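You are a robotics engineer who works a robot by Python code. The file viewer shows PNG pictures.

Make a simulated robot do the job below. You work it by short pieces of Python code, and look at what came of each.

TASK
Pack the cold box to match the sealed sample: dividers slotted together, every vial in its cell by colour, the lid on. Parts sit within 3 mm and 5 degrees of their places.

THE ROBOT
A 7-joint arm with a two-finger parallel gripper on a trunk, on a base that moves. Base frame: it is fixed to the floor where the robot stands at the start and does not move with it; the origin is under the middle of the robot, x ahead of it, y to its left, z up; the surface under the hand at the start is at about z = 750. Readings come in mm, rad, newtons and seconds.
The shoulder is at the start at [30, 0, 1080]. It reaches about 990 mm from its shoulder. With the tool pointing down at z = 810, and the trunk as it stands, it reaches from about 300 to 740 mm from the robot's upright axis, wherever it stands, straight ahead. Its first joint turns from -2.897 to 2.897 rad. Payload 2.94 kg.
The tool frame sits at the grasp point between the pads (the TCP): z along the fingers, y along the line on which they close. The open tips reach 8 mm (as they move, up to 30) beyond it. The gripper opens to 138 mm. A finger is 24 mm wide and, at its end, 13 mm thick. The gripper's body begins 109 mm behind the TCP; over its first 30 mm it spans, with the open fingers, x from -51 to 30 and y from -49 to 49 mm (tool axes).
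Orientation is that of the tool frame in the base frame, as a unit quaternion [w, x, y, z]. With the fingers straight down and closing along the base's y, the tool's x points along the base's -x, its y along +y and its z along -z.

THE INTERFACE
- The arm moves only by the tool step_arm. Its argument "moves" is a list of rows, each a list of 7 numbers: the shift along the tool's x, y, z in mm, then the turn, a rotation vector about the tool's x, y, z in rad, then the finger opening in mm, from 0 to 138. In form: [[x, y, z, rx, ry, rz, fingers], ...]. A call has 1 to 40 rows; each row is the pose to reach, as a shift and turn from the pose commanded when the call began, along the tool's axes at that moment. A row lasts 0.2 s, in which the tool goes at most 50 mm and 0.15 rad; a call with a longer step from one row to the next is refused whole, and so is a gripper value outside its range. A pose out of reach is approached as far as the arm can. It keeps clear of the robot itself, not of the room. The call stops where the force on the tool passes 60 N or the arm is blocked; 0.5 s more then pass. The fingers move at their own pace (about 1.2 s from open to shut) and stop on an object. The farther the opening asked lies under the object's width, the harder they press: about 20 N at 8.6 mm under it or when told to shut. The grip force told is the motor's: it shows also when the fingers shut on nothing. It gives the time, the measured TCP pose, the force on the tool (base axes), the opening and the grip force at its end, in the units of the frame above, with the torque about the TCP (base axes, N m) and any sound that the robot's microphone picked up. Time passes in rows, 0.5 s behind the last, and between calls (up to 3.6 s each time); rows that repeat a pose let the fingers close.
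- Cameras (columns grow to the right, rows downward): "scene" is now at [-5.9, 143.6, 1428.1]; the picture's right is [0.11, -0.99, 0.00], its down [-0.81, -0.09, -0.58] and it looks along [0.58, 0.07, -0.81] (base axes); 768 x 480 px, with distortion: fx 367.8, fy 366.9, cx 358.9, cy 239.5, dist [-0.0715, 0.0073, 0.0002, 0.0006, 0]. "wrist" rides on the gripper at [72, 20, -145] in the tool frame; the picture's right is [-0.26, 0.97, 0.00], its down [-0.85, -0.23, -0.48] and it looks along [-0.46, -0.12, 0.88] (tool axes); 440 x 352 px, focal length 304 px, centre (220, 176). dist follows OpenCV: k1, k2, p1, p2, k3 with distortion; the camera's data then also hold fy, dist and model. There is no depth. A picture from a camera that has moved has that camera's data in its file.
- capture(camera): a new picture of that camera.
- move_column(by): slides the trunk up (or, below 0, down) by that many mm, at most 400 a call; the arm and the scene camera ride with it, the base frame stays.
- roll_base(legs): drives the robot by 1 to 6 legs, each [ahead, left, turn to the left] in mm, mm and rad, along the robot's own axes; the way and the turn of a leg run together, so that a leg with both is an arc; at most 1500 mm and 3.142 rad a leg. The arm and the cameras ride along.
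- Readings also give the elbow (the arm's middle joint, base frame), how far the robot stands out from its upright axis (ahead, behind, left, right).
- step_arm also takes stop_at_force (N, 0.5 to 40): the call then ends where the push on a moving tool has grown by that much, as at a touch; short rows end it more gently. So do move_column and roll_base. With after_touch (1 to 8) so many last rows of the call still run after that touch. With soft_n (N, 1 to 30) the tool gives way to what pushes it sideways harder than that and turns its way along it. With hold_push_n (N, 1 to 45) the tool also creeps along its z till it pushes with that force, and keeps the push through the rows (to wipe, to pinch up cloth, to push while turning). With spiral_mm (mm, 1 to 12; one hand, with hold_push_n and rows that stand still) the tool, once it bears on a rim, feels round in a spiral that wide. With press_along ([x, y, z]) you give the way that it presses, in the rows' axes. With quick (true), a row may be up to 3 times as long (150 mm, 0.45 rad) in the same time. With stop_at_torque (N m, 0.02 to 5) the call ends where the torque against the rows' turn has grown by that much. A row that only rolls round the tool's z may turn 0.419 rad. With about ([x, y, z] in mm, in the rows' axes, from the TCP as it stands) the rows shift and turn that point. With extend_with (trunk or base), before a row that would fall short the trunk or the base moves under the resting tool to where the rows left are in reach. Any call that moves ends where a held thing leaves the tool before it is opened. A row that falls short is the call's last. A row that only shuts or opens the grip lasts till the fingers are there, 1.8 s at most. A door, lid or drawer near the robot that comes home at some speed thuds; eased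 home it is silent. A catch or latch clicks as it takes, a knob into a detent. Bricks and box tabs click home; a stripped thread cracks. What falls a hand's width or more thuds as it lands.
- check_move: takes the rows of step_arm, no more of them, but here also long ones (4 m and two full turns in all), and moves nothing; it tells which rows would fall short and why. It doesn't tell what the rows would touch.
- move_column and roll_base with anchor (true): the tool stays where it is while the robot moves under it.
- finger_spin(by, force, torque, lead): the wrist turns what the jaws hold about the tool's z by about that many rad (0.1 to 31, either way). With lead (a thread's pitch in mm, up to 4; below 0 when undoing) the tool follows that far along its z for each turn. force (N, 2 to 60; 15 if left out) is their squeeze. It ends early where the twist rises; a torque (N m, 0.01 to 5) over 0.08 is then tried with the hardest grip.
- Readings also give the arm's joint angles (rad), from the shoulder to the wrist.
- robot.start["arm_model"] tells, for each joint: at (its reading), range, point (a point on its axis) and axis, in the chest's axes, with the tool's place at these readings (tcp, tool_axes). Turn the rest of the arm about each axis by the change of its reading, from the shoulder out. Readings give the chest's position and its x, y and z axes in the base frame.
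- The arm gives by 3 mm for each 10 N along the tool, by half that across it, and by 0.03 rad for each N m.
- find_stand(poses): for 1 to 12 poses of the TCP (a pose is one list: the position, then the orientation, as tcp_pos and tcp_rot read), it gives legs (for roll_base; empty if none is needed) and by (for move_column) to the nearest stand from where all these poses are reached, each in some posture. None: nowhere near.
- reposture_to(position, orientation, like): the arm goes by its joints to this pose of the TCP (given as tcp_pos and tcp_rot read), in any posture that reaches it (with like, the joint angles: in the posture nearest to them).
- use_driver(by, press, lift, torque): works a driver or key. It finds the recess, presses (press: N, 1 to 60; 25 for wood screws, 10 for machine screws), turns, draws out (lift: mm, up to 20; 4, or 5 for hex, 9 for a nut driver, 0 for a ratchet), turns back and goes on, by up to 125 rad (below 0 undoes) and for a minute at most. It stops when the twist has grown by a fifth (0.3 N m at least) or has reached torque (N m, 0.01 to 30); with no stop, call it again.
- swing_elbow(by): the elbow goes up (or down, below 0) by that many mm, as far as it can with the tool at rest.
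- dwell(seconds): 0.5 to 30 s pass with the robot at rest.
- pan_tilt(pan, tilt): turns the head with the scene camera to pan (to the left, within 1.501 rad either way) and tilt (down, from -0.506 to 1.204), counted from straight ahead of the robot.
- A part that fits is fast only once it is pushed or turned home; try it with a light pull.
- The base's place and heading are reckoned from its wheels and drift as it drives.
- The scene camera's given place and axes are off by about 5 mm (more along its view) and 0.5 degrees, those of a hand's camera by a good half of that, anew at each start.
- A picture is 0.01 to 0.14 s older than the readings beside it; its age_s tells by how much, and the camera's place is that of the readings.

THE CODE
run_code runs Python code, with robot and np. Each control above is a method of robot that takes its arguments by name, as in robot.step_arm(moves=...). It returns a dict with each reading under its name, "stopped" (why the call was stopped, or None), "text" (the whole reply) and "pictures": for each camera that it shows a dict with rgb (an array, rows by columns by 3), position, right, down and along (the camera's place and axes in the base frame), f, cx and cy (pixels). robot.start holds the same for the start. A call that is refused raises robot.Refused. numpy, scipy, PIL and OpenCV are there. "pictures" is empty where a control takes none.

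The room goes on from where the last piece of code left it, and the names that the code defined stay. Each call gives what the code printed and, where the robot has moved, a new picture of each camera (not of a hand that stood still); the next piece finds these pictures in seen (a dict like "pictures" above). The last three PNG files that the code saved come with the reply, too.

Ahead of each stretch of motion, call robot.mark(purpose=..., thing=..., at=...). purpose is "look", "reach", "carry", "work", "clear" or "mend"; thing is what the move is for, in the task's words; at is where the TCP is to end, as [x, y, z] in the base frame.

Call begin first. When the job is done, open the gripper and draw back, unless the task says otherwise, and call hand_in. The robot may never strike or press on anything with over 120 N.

Request:
begin()

```text
The code runs in /workdir/runs/start0.
time_s: 0.0
tcp_pos: [423.4, -88.2, 1024.0]
tcp_rot: [0.0, 0.0, 1.0, 0.0]
ft_force: [1.0, 0.1, -0.8]
wrist_torque: [-0.01, -0.04, 0.01]
width: 138.2
finger_force: 0.1
joint angles: [0.155, 0.126, -0.068, 1.939, 0.01, 1.077, -0.229]
elbow: [108.5, -16.1, 1434.6]
trunk travel left (down, up): [-300.0, 154.0]
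robot x, y, heading: [1.9, 4.6, -0.001]
stands out: [475.0, 283.0, 283.0, 283.0]
chest position: [-0.0, 0.0, 1080.5]
chest axes: [[1.0, 0.0, 0.0], [0.0, 1.0, 0.0], [0.0, 0.0, 1.0]]
head pan, tilt: [0.115, 0.951]
at 0 s; pictures: scene, wrist
```

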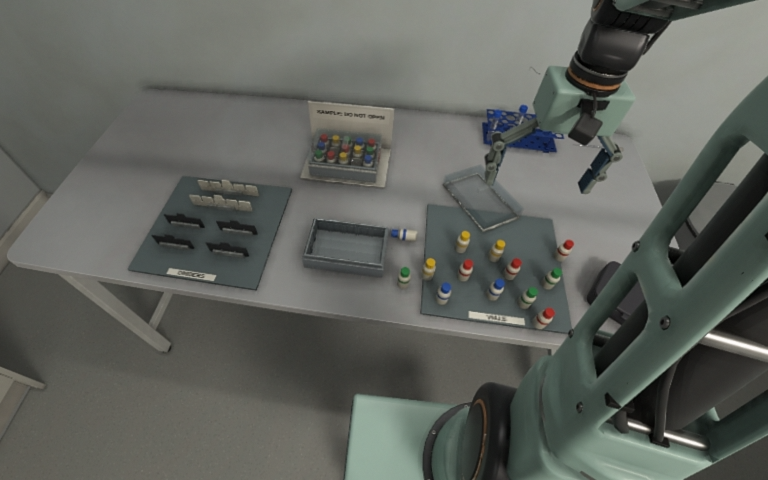

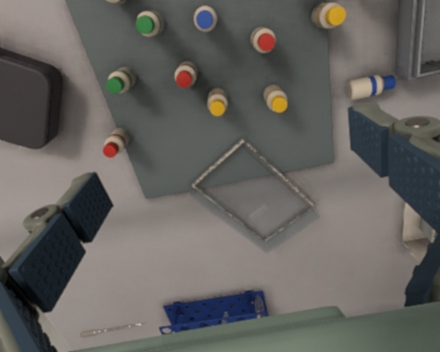

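```python
import cv2, numpy as np, json
from PIL import Image
s=robot.start
for k,v in s.items():
    if k!='pictures': print(k, v)
for c,p in s['pictures'].items():
    print(c,{k:(v if k!='rgb' else v.shape) for k,v in p.items()})
def crop(p,x0,y0,x1,y1,sc,name):
    im=p['rgb'] if isinstance(p,dict) else p
    im=np.asarray(im)[y0:y1,x0:x1]
    im=cv2.resize(im,None,fx=sc,fy=sc,interpolation=cv2.INTER_CUBIC)
    Image.fromarray(im).save(name)
sc0=s['pictures']['scene']
crop(sc0,285,90,415,200,8,'a.png')
crop(sc0,120,160,310,300,6,'b.png')
crop(sc0,290,150,600,340,4,'c.png')
```

```text
stopped None
text time_s: 0.0
tcp_pos: [423.4, -88.2, 1024.0]
tcp_rot: [0.0, 0.0, 1.0, 0.0]
ft_force: [1.0, 0.1, -0.8]
wrist_torque: [-0.01, -0.04, 0.01]
width: 138.2
finger_force: 0.1
joint angles: [0.155, 0.126, -0.068, 1.939, 0.01, 1.077, -0.229]
elbow: [108.5, -16.1, 1434.6]
trunk travel left (down, up): [-300.0, 154.0]
robot x, y, heading: [1.9, 4.6, -0.001]
stands out: [475.0, 283.0, 283.0, 283.0]
chest position: [-0.0, 0.0, 1080.5]
chest axes: [[1.0, 0.0, 0.0], [0.0, 1.0, 0.0], [0.0, 0.0, 1.0]]
head pan, tilt: [0.115, 0.951]
time_s 0.0
tcp_pos [423.4, -88.2, 1024.0]
tcp_rot [0.0, 0.0, 1.0, 0.0]
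ft_force [1.0, 0.1, -0.8]
wrist_torque [-0.01, -0.04, 0.01]
width 138.2
finger_force 0.1
joint angles [0.155, 0.126, -0.068, 1.939, 0.01, 1.077, -0.229]
elbow [108.5, -16.1, 1434.6]
trunk travel left (down, up) [-300.0, 154.0]
robot x, y, heading [1.9, 4.6, -0.001]
stands out [475.0, 283.0, 283.0, 283.0]
chest position [-0.0, 0.0, 1080.5]
chest axes [[1.0, 0.0, 0.0], [0.0, 1.0, 0.0], [0.0, 0.0, 1.0]]
head pan, tilt [0.115, 0.951]
arm_model {'at': [0.15551, 0.12497, -0.06877, 1.93941, 0.0096, 1.07757, -0.22846], 'range': [[-2.86234, 2.86234], [-1.46608, 2.05949], [-2.56563, 2.56563], [0.03491, 2.56563], [-2.86234, 2.86234], [-2.00713, 2.00713], [-3.00197, 3.00197]], 'point': [[30.0, 0.0, -140.0], [30.0, 0.0, 0.0], [43.3, -2.1, 107.2], [107.4, -14.5, 352.9], [219.4, -40.2, 330.0], [423.5, -87.7, 217.3], [423.5, -87.7, 147.3]], 'axis': [[0.0, 0.0, -1.0], [0.1549, 0.9879, 0.0], [0.1232, -0.0193, 0.9922], [0.222, 0.975, -0.0086], [0.8579, -0.1995, -0.4736], [0.2264, 0.974, -0.0001], [-0.0001, -0.0001, -1.0]], 'slides': [False, False, False, False, False, False, False], 'tcp': [423.5, -87.7, -54.7], 'tool_axes': [[-1.0, 0.0, 0.0001], [0.0, 1.0, -0.0001], [-0.0001, -0.0001, -1.0]]}
scene {'position': array([  -5.9,  143.6, 1428.1]), 'right': array([ 0.1148, -0.9934,  0.    ]), 'down': array([-0.8091, -0.0935, -0.5801]), 'along': array([ 0.5763,  0.0666, -0.8145]), 'f': 367.8, 'cx': 358.9, 'cy': 239.5, 'fy': 366.9, 'dist': array([-0.0715,  0.0073,  0.0002,  0.0006,  0.    ]), 'model': 'radial', 'age_s': 0.021, 'rgb': (480, 768, 3)}
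wrist {'position': array([ 351.8,  -68.6, 1170. ]), 'right': array([0.2618, 0.9652, 0.0025]), 'down': array([ 0.8488, -0.2315,  0.4753]), 'along': array([ 0.4593, -0.1223, -0.8798]), 'f': 303.7, 'cx': 220.0, 'cy': 176.0, 'age_s': 0.028, 'rgb': (352, 440, 3)}
at 0 s; pictures: a.png, b.png, c.png
```

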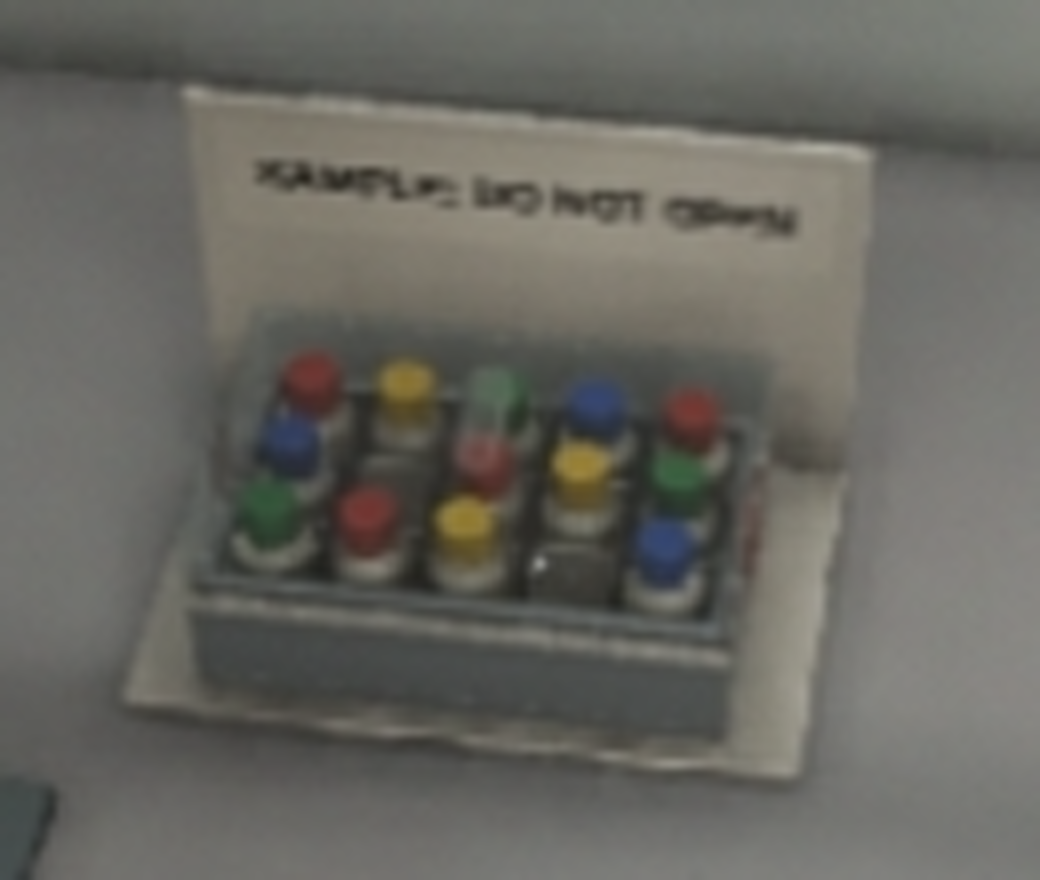

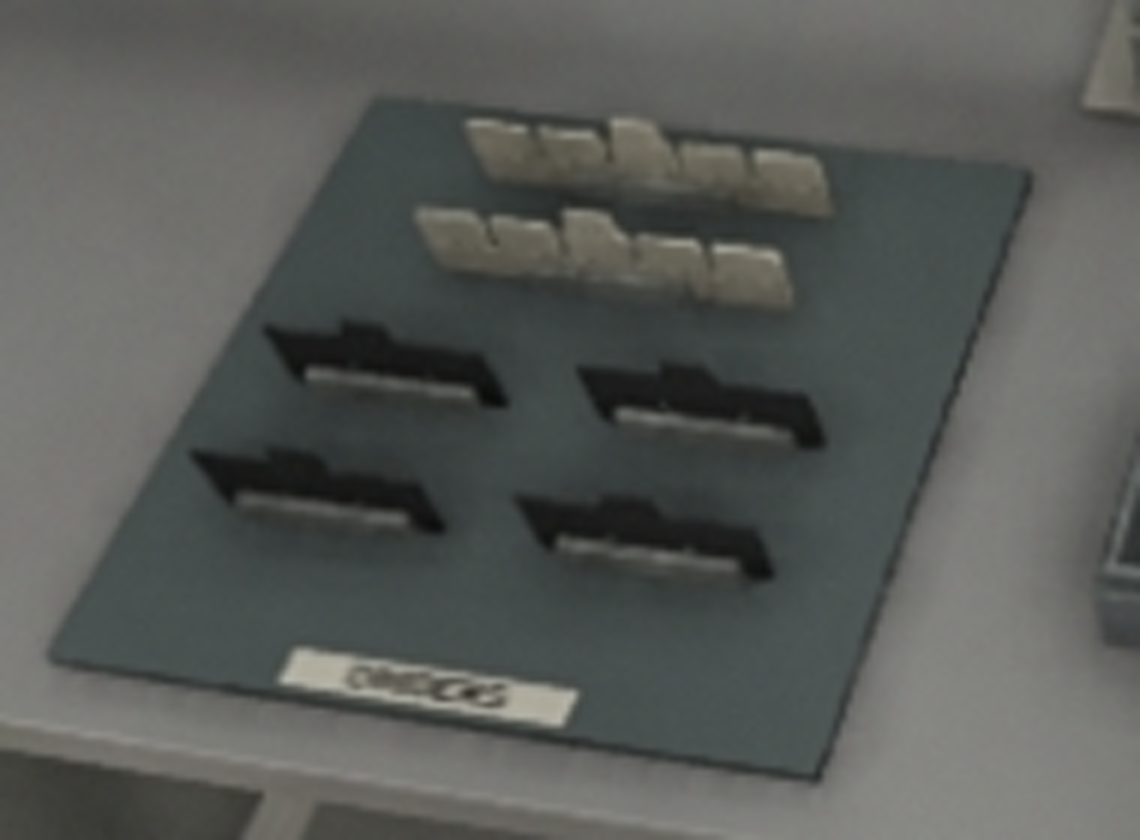

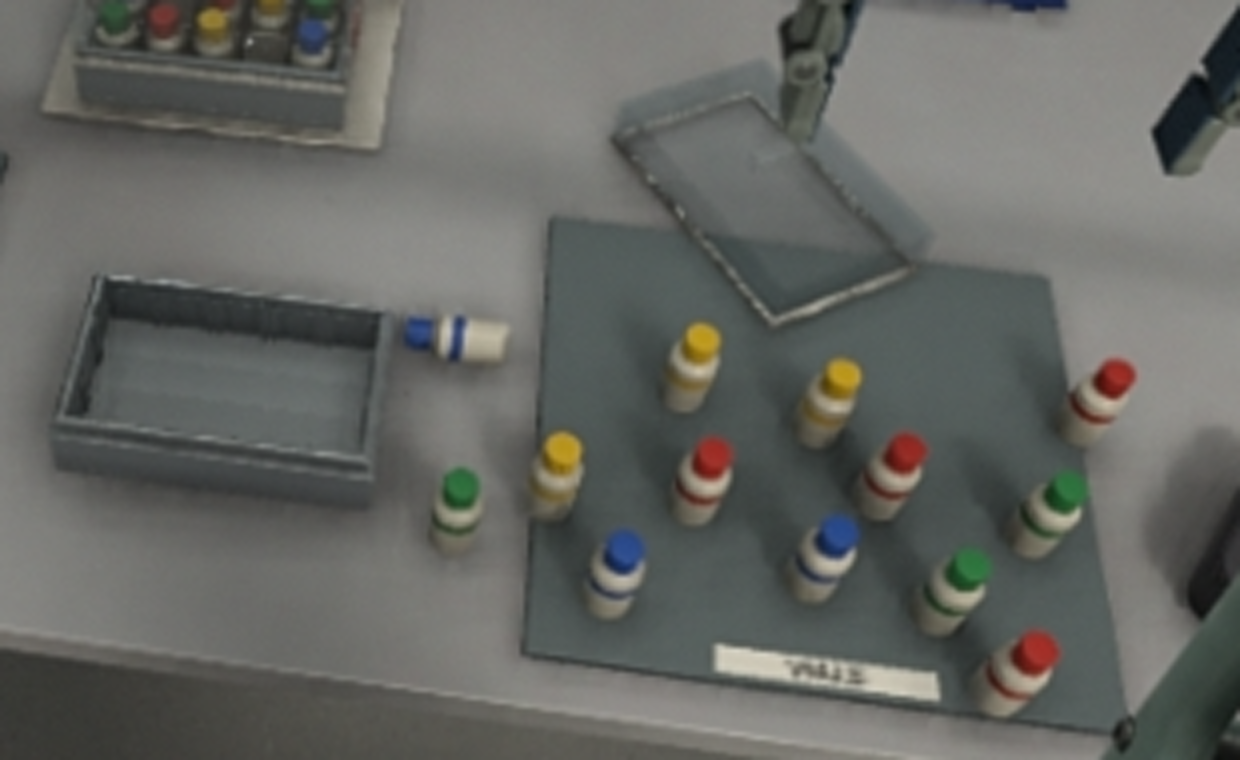

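```python
from scipy.spatial.transform import Rotation as Rot
def ray(p,u,v):
    f=p['f'];fy=p.get('fy',f)
    if 'dist' in p and p['dist'] is not None:
        K=np.array([[f,0,p['cx']],[0,fy,p['cy']],[0,0,1.]])
        xy=cv2.undistortPointsIter(np.array([[[u,v]]],float),K,np.array(p['dist'],float),None,None,(3,50,1e-9))[0,0]
    else: xy=np.array([(u-p['cx'])/f,(v-p['cy'])/fy])
    d=xy[0]*np.array(p['right'])+xy[1]*np.array(p['down'])+np.array(p['along'])
    return d/np.linalg.norm(d)
def hit(p,u,v,z):
    d=ray(p,u,v);o=np.array(p['position'],float)
    return o+d*(z-o[2])/d[2]
def proj(p,X):
    X=np.atleast_2d(np.array(X,float))-np.array(p['position'])
    c=np.stack([X@p['right'],X@p['down'],X@p['along']],1)
    x=c[:,0]/c[:,2];y=c[:,1]/c[:,2]
    if 'dist' in p and p['dist'] is not None:
        k1,k2,p1,p2,k3=p['dist'];r2=x*x+y*y;g=1+k1*r2+k2*r2**2+k3*r2**3
        x,y=x*g+2*p1*x*y+p2*(r2+2*x*x),y*g+p1*(r2+2*y*y)+2*p2*x*y
    return np.stack([p['cx']+p['f']*x,p['cy']+p.get('fy',p['f'])*y],1)
def avg(cam,n=8):
    ps=[]
    for i in range(n):
        r=robot.capture(camera=cam)
        ps.append(r['pictures'][cam])
    p=dict(ps[-1]);p['rgbf']=np.mean([q['rgb'].astype(np.float32) for q in ps],0);p['rgb']=np.clip(p['rgbf']+.5,0,255).astype(np.uint8)
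    p['sd']=np.std([q['rgb'].astype(np.float32) for q in ps],0).mean()
    return p
S0=avg('scene');W0=avg('wrist')
print(S0['sd'],W0['sd'],S0['position'],W0['position'])
def ortho(p,x0,x1,y0,y1,z,sc,name=None,gain=1.0):
    # top view: up = +x, left = +y
    xs=np.arange(x1,x0,-1/sc);ys=np.arange(y1,y0,-1/sc)
    XX,YY=np.meshgrid(xs,ys,indexing='ij')
    uv=proj(p,np.stack([XX.ravel(),YY.ravel(),np.full(XX.size,z)],1)).astype(np.float32)
    im=cv2.remap(p.get('rgbf',p['rgb']),uv[:,0].reshape(XX.shape),uv[:,1].reshape(XX.shape),cv2.INTER_CUBIC)
    im=np.clip(im*gain,0,255).astype(np.uint8).copy()
    st=50 if (x1-x0)>250 else 20
    for x in np.arange(np.ceil(x0/st)*st,x1,st):
        r=int((x1-x)*sc);cv2.line(im,(0,r),(12,r),(255,255,0),1);cv2.putText(im,str(int(x)),(14,r+4),0,0.4,(255,255,0),1)
    for y in np.arange(np.ceil(y0/st)*st,y1,st):
        c=int((y1-y)*sc);cv2.line(im,(c,0),(c,12),(255,255,0),1);cv2.putText(im,str(int(y)),(c-12,24),0,0.4,(255,255,0),1)
    if name: Image.fromarray(im).save(name)
    return im
_=ortho(S0,250,850,-350,750,750,1.4,'a.png',1.3)
crop(W0,0,0,440,352,3,'b.png')
crop(S0,295,205,425,295,9,'c.png')
```

```text
0.6903955 5.2400975 [  -5.9  143.6 1428.1] [ 351.8  -68.6 1170. ]
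at 0 s; pictures: a.png, b.png, c.png
```

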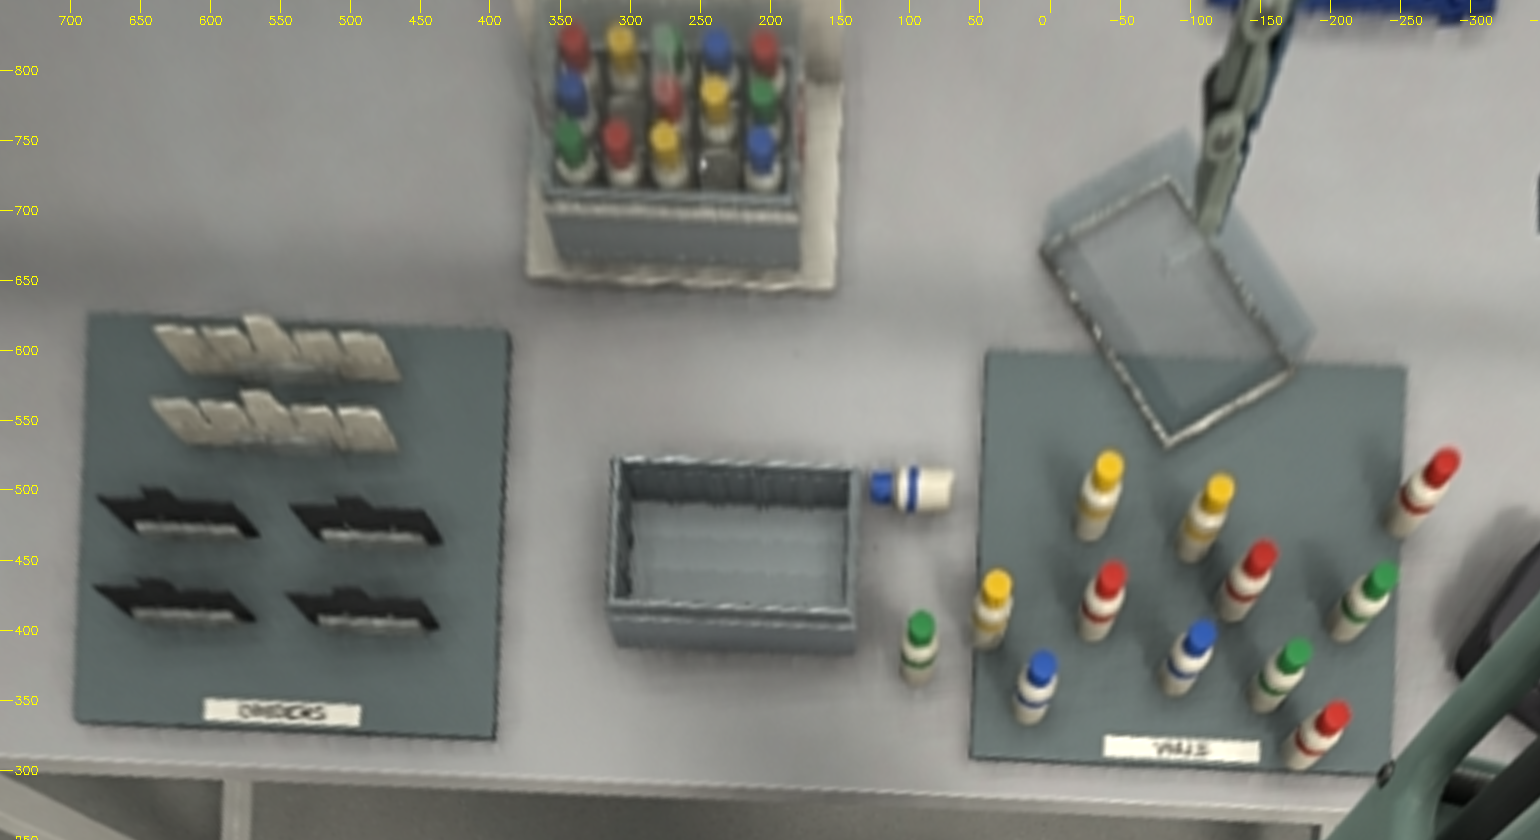

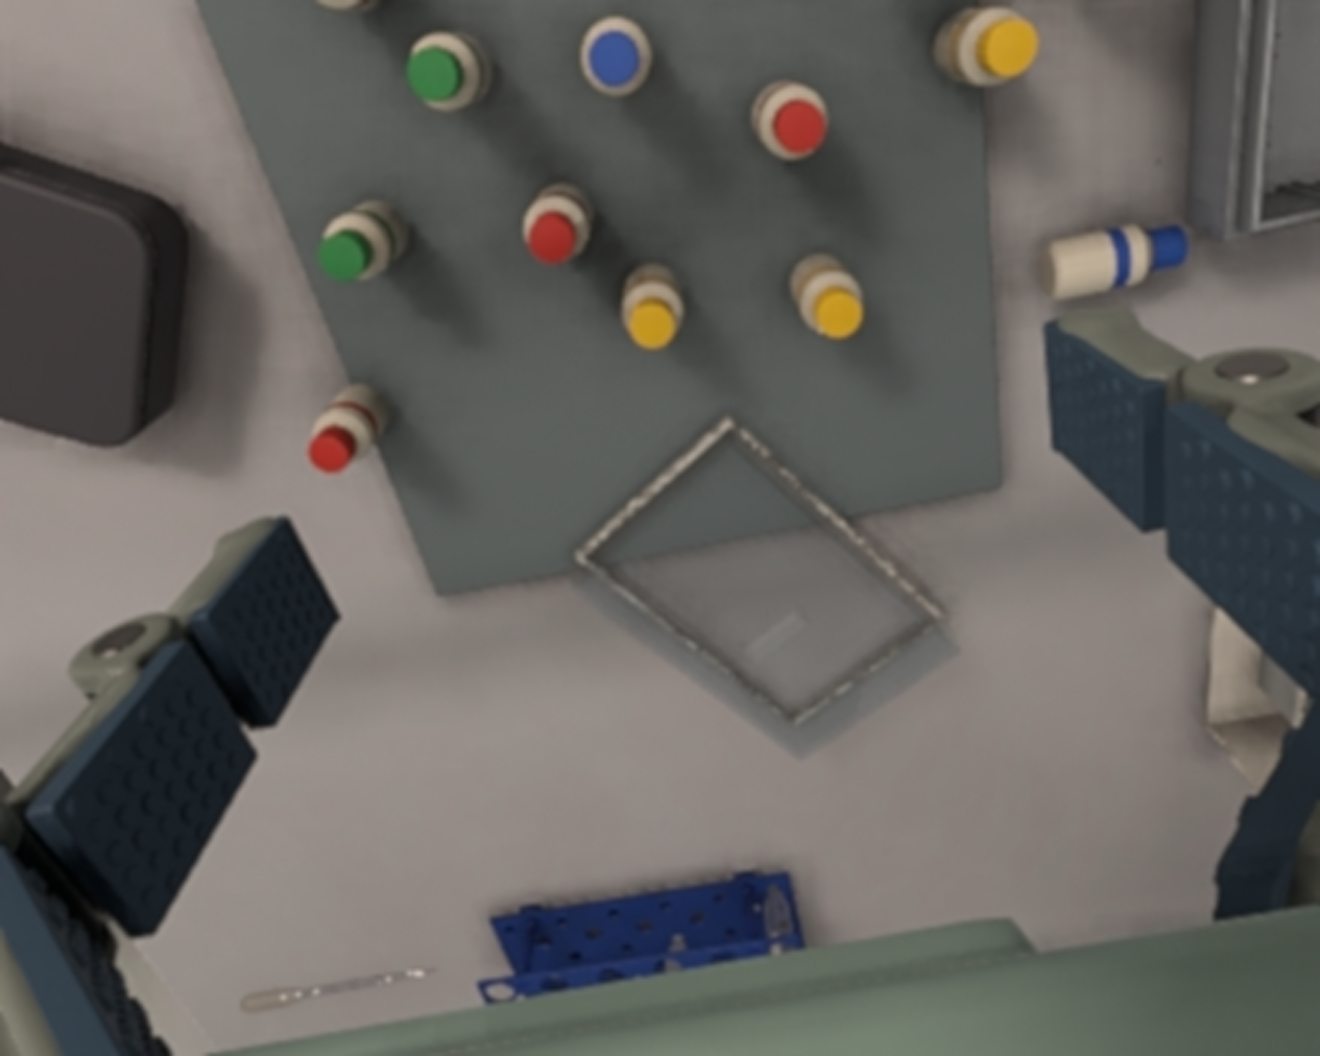

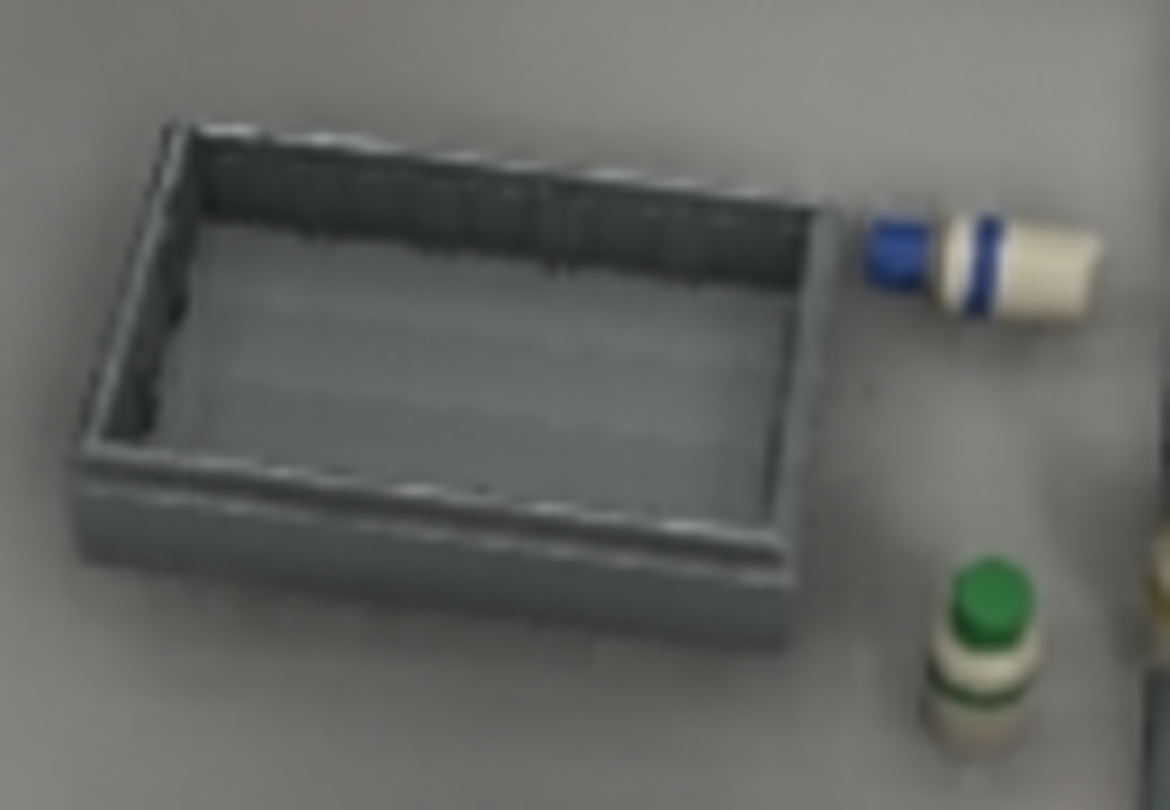

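```python
def Rdown(yaw):
    return Rot.from_euler('z',yaw,degrees=True).as_matrix()@np.diag([-1.,1,-1])
def quat(R):
    q=Rot.from_matrix(R).as_quat();return [float(q[3]),float(q[0]),float(q[1]),float(q[2])]
def q2R(q): return Rot.from_quat([q[1],q[2],q[3],q[0]]).as_matrix()
poses=[[585,545,815]+quat(Rdown(90)),[585,545,900]+quat(Rdown(90)),[470,610,815]+quat(Rdown(90)),[480,-250,825]+quat(Rdown(0)),[620,-85,815]+quat(Rdown(0)),[440,223,815]+quat(Rdown(90)),[315,-180,825]+quat(Rdown(0))]
print(robot.find_stand(poses=poses))
print(hit(S0,165,350,0),hit(S0,555,352,700),hit(S0,40,385,0),hit(S0,355,396,300))
crop(S0,430,150,535,240,10,'a.png')
crop(S0,180,170,270,220,14,'b.png')
crop(S0,145,205,265,265,11,'c.png')
```

```text
{'stopped': None, 'text': 'legs: [[150.0, 150.0, 0.0]]\nby: 0.0', 'legs': [[150.0, 150.0, 0.0]], 'by': 0.0, 'pictures': {}}
[ 3.72799609e+02  9.71526066e+02 -2.27373675e-13] [ 274.73997736 -226.380275    700.        ] [ 162.89404814 1424.12720853    0.        ] [232.86023683 182.76819982 300.        ]
at 0 s; pictures: scene, wrist, a.png, b.png, c.png
```

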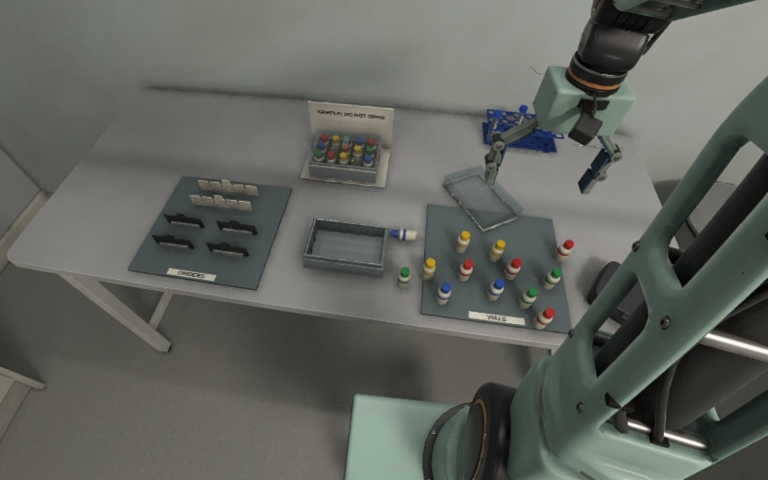

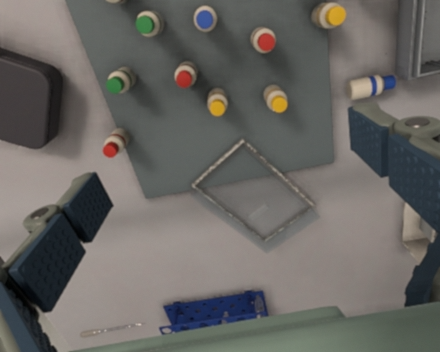

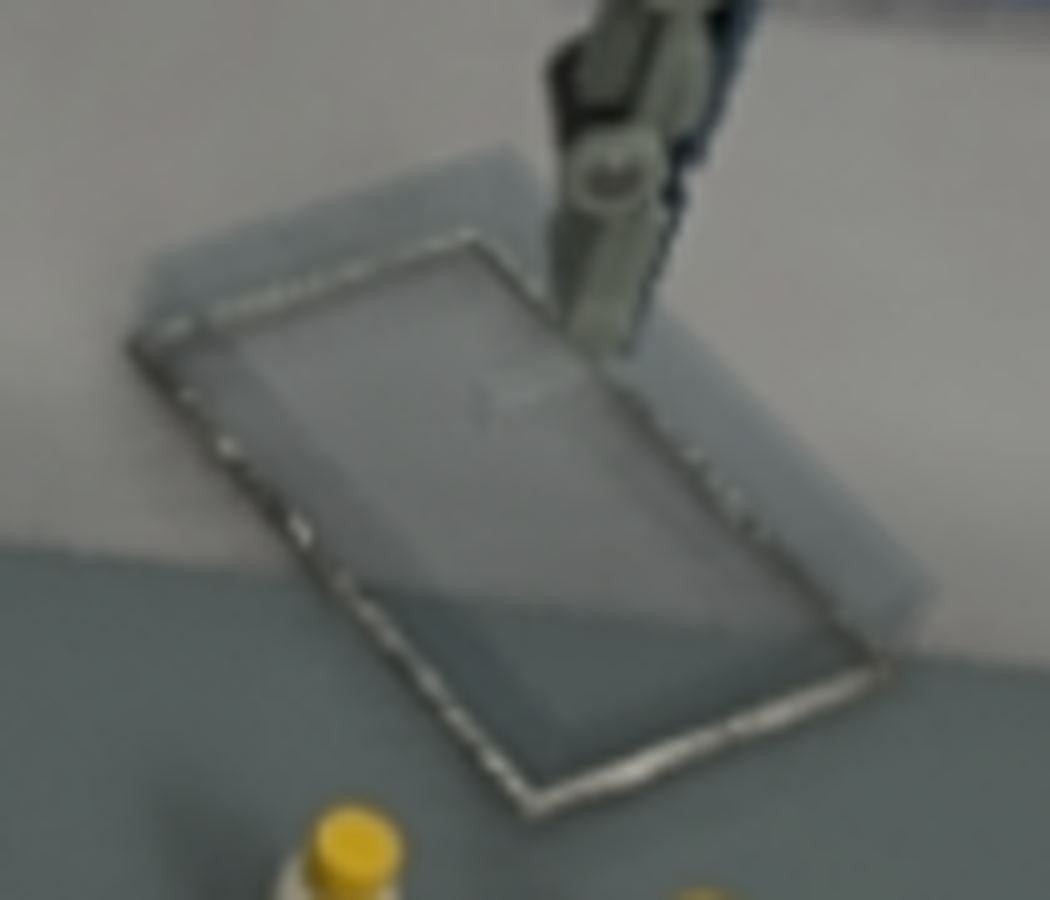

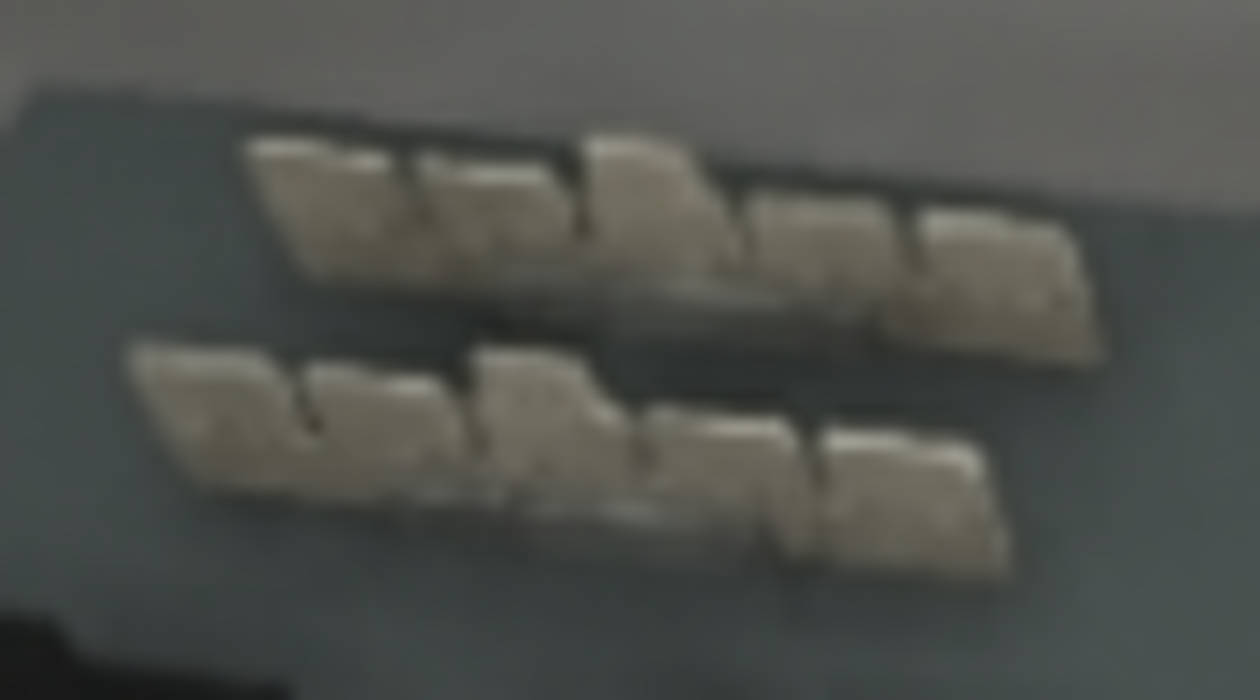

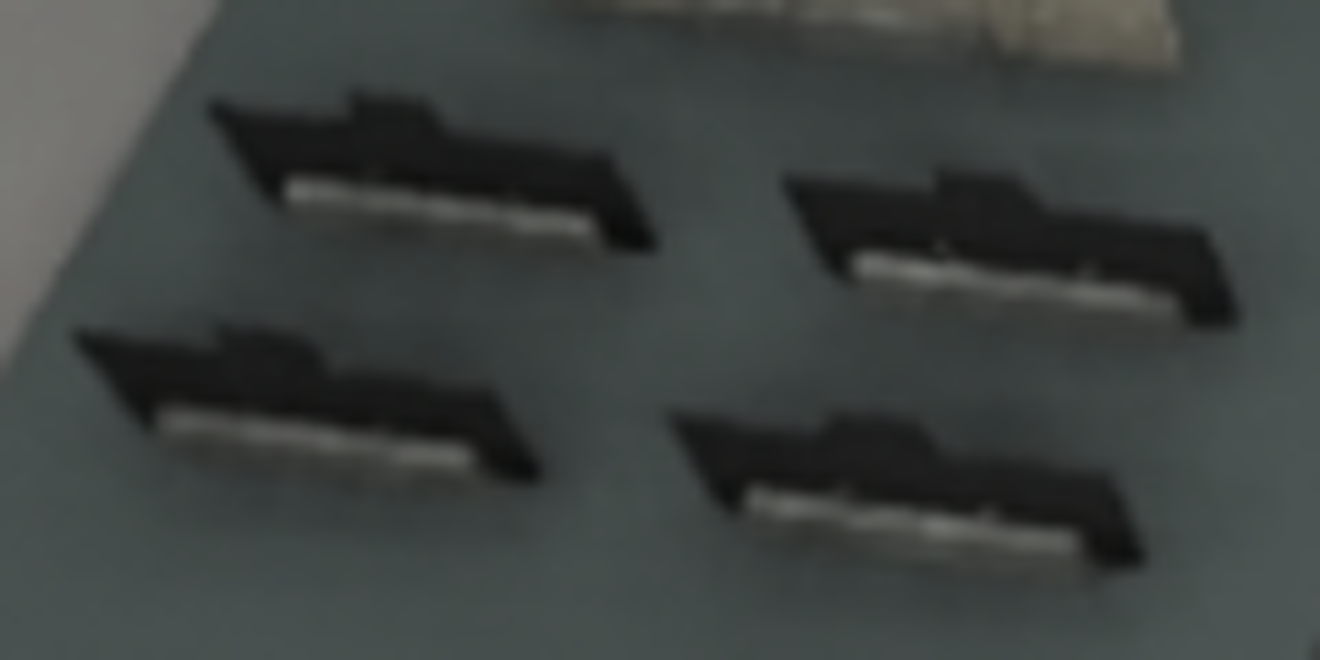

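```python
robot.mark(purpose="reach",thing="long divider",at=[423,122,1024])
r=robot.roll_base(legs=[[0,210,0]])
print(r['text'])
S1=avg('scene');W1=avg('wrist',16)
for p in (S1,W1): print({k:v for k,v in p.items() if k not in('rgb','rgbf')})
_=ortho(S1,250,850,-350,750,750,1.4,'a.png',1.3)
crop(W1,0,0,440,352,3,'b.png')
```

```text
time_s: 2.5
tcp_pos: [423.1, 124.3, 1025.9]
tcp_rot: [0.0, -0.002, 1.0, -0.001]
ft_force: [0.4, -0.2, 0.0]
wrist_torque: [0.02, 0.02, 0.0]
width: 138.2
finger_force: 0.1
joint angles: [0.155, 0.126, -0.068, 1.939, 0.009, 1.077, -0.229]
elbow: [107.5, 196.9, 1432.7]
trunk travel left (down, up): [-300.0, 154.0]
robot x, y, heading: [-0.8, 212.0, 0.001]
stands out: [474.0, 283.0, 283.0, 283.0]
chest position: [-0.4, 210.3, 1080.5]
chest axes: [[1.0, 0.0041, 0.0], [-0.0041, 1.0, 0.0003], [0.0, -0.0003, 1.0]]
head pan, tilt: [0.115, 0.951]
{'position': array([  -6.8,  353.1, 1428.1]), 'right': array([ 1.189e-01, -9.929e-01, -3.000e-04]), 'down': array([-0.8088, -0.0966, -0.5802]), 'along': array([ 0.576 ,  0.0692, -0.8145]), 'f': 367.8, 'cx': 358.9, 'cy': 239.5, 'fy': 366.9, 'dist': array([-0.0715,  0.0073,  0.0002,  0.0006,  0.    ]), 'model': 'radial', 'age_s': 0.019, 'sd': np.float32(0.6906606)}
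{'position': array([ 351.5,  142.4, 1169.9]), 'right': array([ 2.568e-01,  9.665e-01, -8.000e-04]), 'down': array([ 0.8498, -0.2253,  0.4765]), 'along': array([ 0.4603, -0.123 , -0.8792]), 'f': 303.7, 'cx': 220.0, 'cy': 176.0, 'age_s': 0.026, 'sd': np.float32(5.6771812)}
at 3 s; pictures: scene, wrist, a.png, b.png
```

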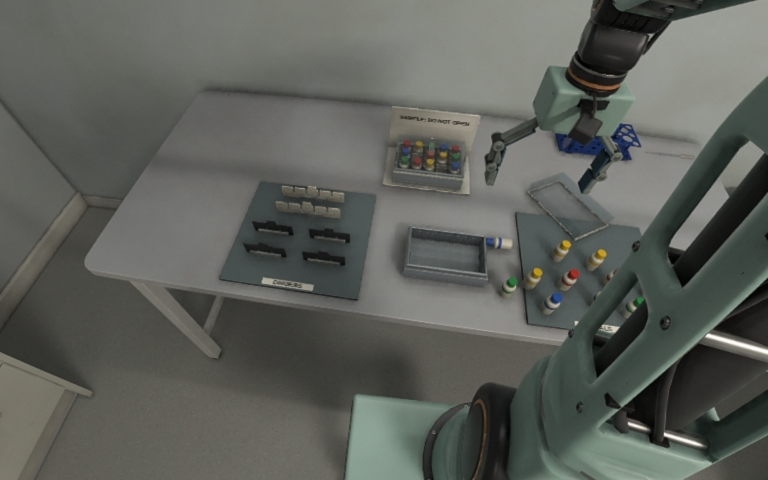

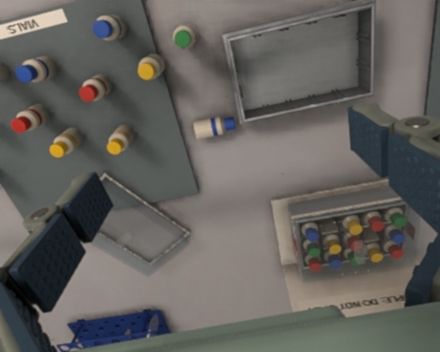

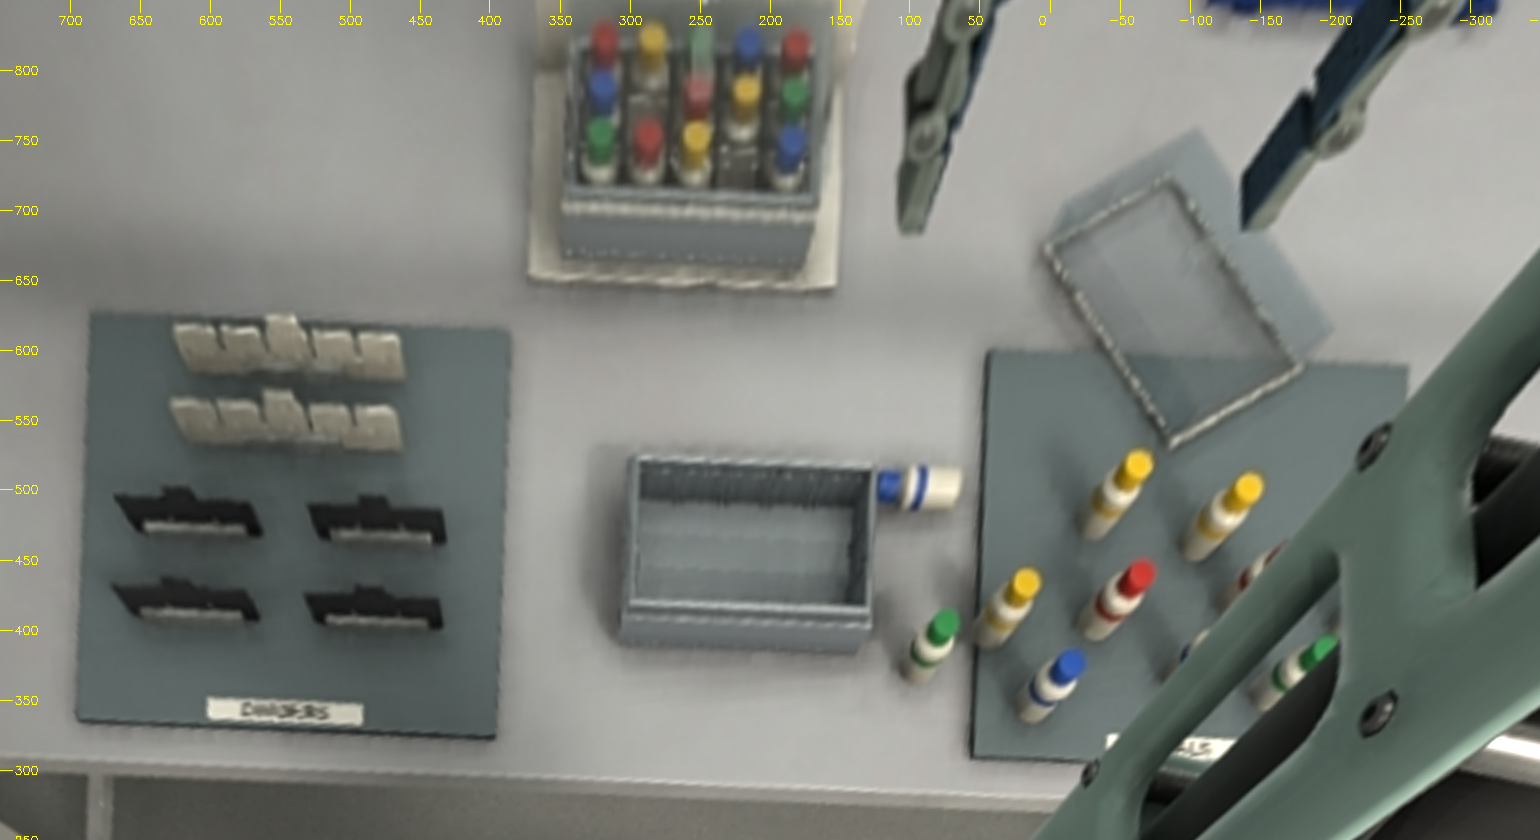

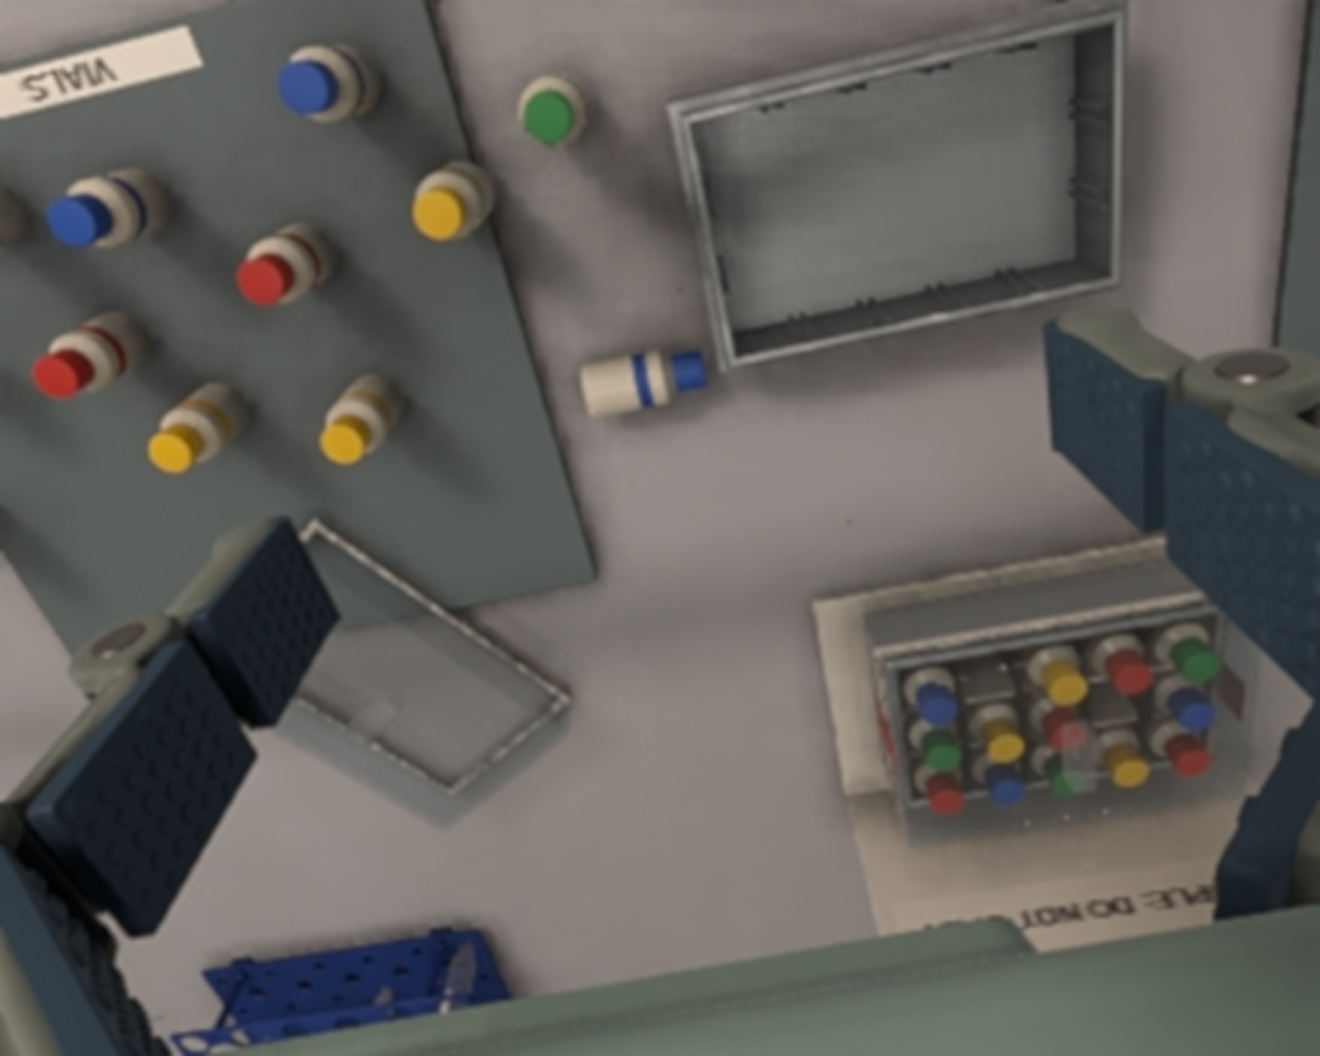

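```python
from scipy.spatial.transform import Slerp
class St: pass
st=St(); st.P=np.array([423.5,122.3,1025.0]); st.R=Rdown(0); st.w=138.0; st.log=[]; st.last=r
def plan(wps,v=200.,wv=0.6,blend=25.,acc=500.):
    """wps: list of (pos,R,width[,vmax]); smooth path with rounded corners -> list of (P,R,w)"""
    Ps=[st.P]+[np.array(w[0],float) for w in wps];Rs=[st.R]+[w[1] for w in wps];Ws=[st.w]+[w[2] for w in wps]
    Vs=[(w[3] if len(w)>3 else v) for w in wps]
    L=[]
    for i in range(len(wps)):
        a=np.linalg.norm(Rot.from_matrix(Rs[i].T@Rs[i+1]).as_rotvec())
        L.append(max(np.linalg.norm(Ps[i+1]-Ps[i]),a/wv*Vs[i],1e-3))
    S=np.r_[0,np.cumsum(L)];sl=Slerp(S,Rot.from_matrix(np.array(Rs)))
    Pa=np.array(Ps)
    def lin(s): return np.array([np.interp(s,S,Pa[:,k]) for k in range(3)])
    def pos(s):
        for i in range(1,len(S)-1):
            b=min(blend,L[i-1]/2,L[i]/2)
            if abs(s-S[i])<b:
                t=(s-S[i]+b)/(2*b);return (1-t)**2*lin(S[i]-b)+2*t*(1-t)*Pa[i]+t*t*lin(S[i]+b)
        return lin(s)
    N=600;ss=np.linspace(0,S[-1],N);ds=ss[1]
    vm=np.array([Vs[min(np.searchsorted(S,s,side='right')-1,len(Vs)-1)] for s in ss],float);vm[0]=vm[-1]=8
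    for i in range(1,N): vm[i]=min(vm[i],np.sqrt(vm[i-1]**2+2*acc*ds))
    for i in range(N-2,-1,-1): vm[i]=min(vm[i],np.sqrt(vm[i+1]**2+2*acc*ds))
    T=np.r_[0,np.cumsum(ds/(0.5*(vm[1:]+vm[:-1])))]
    n=max(1,int(np.ceil(T[-1]/0.2)))
    out=[]
    for k in range(1,n+1):
        s=min(np.interp(T[-1]*k/n,T,ss),S[-1])
        i=min(np.searchsorted(S,s-1e-9,side='right')-1,len(wps)-1)
        out.append((pos(s),sl(s).as_matrix(),Ws[i+1]))
    return out
def torows(path):
    return [[float(x) for x in np.r_[st.R.T@(P-st.P),Rot.from_matrix(st.R.T@R).as_rotvec(),w]] for P,R,w in path]
CAM_T=np.array([72.,20,-145])
def show(r):
    P=np.array(r['tcp_pos']);R=q2R(r['tcp_rot'])
    print('t',r['time_s'],'cmd',np.round(st.P,1),'tcp-cmd',np.round(P-st.P,1),'dR(deg)',np.round(np.degrees(Rot.from_matrix(R@st.R.T).as_rotvec()),2),'F',r['ft_force'],'T',r['wrist_torque'],'w',r['width'],'ff',r['finger_force'],'stopped',r['stopped'])
    ex=[k for k in r if k not in('stopped','text','pictures','time_s','tcp_pos','tcp_rot','ft_force','wrist_torque','width','finger_force','joint angles','elbow','trunk travel left (down, up)','robot x, y, heading','stands out','chest position','chest axes','head pan, tilt')]
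    for k in ex: print('   ',k,r[k])
    if 'wrist' in r['pictures']:
        c=r['pictures']['wrist'];print('    cam-based tcp-cmd',np.round(c['position']-st.R@CAM_T-st.P,1),'chest z',r['chest position'][2],'q',r['joint angles'])
def run(path,**kw):
    rows=torows(path)
    assert len(rows)<=40,len(rows)
    r=robot.step_arm(moves=rows,**kw)
    if r['stopped'] is None and not any(k in kw for k in('hold_push_n','soft_n')):
        st.P,st.R,st.w=path[-1][0].copy(),path[-1][1].copy(),path[-1][2]
    else:
        print(r['text']); st.plannedP=path[-1][0].copy()
        st.R=path[-1][1].copy(); st.w=path[-1][2]
        st.P=np.array(r['pictures']['wrist']['position'])-st.R@CAM_T if 'wrist' in r['pictures'] else np.array(r['tcp_pos'])
    st.last=r; st.log.append(dict(P=st.P.copy(),R=st.R.copy(),r={k:v for k,v in r.items() if k!='pictures'},cam={k:v for k,v in r['pictures'].get('wrist',{}).items() if k!='rgb'}))
    show(r);return r
def go(wps,v=200.,wv=0.6,blend=25.,**kw): return run(plan(wps,v,wv,blend),**kw)
def snap(n=12):
    p=avg('wrist',n);p['P']=st.P.copy();p['R']=st.R.copy();p['r']={k:v for k,v in st.last.items() if k!='pictures'};return p
W1['P']=st.P.copy();W1['R']=st.R.copy();W1['r']={k:v for k,v in r.items() if k!='pictures'}
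robot.mark(purpose="reach",thing="long divider",at=[530,545,830])
r=go([([455,215,895],Rdown(12),120)])
W2=snap(24);S2=avg('scene',4)
crop(W2,0,0,440,352,3,'a.png')
```

```text
t 4.2 cmd [455. 215. 895.] tcp-cmd [ 0.3 -1.2  1. ] dR(deg) [0.11 0.01 0.4 ] F [0.3, -0.2, 1.0] T [-0.04, -0.01, 0.01] w 120.1 ff 0.0 stopped None
    joints allow a turn about the tool's z of [4.189, -3.665]
at 4 s; pictures: scene, wrist, a.png
```

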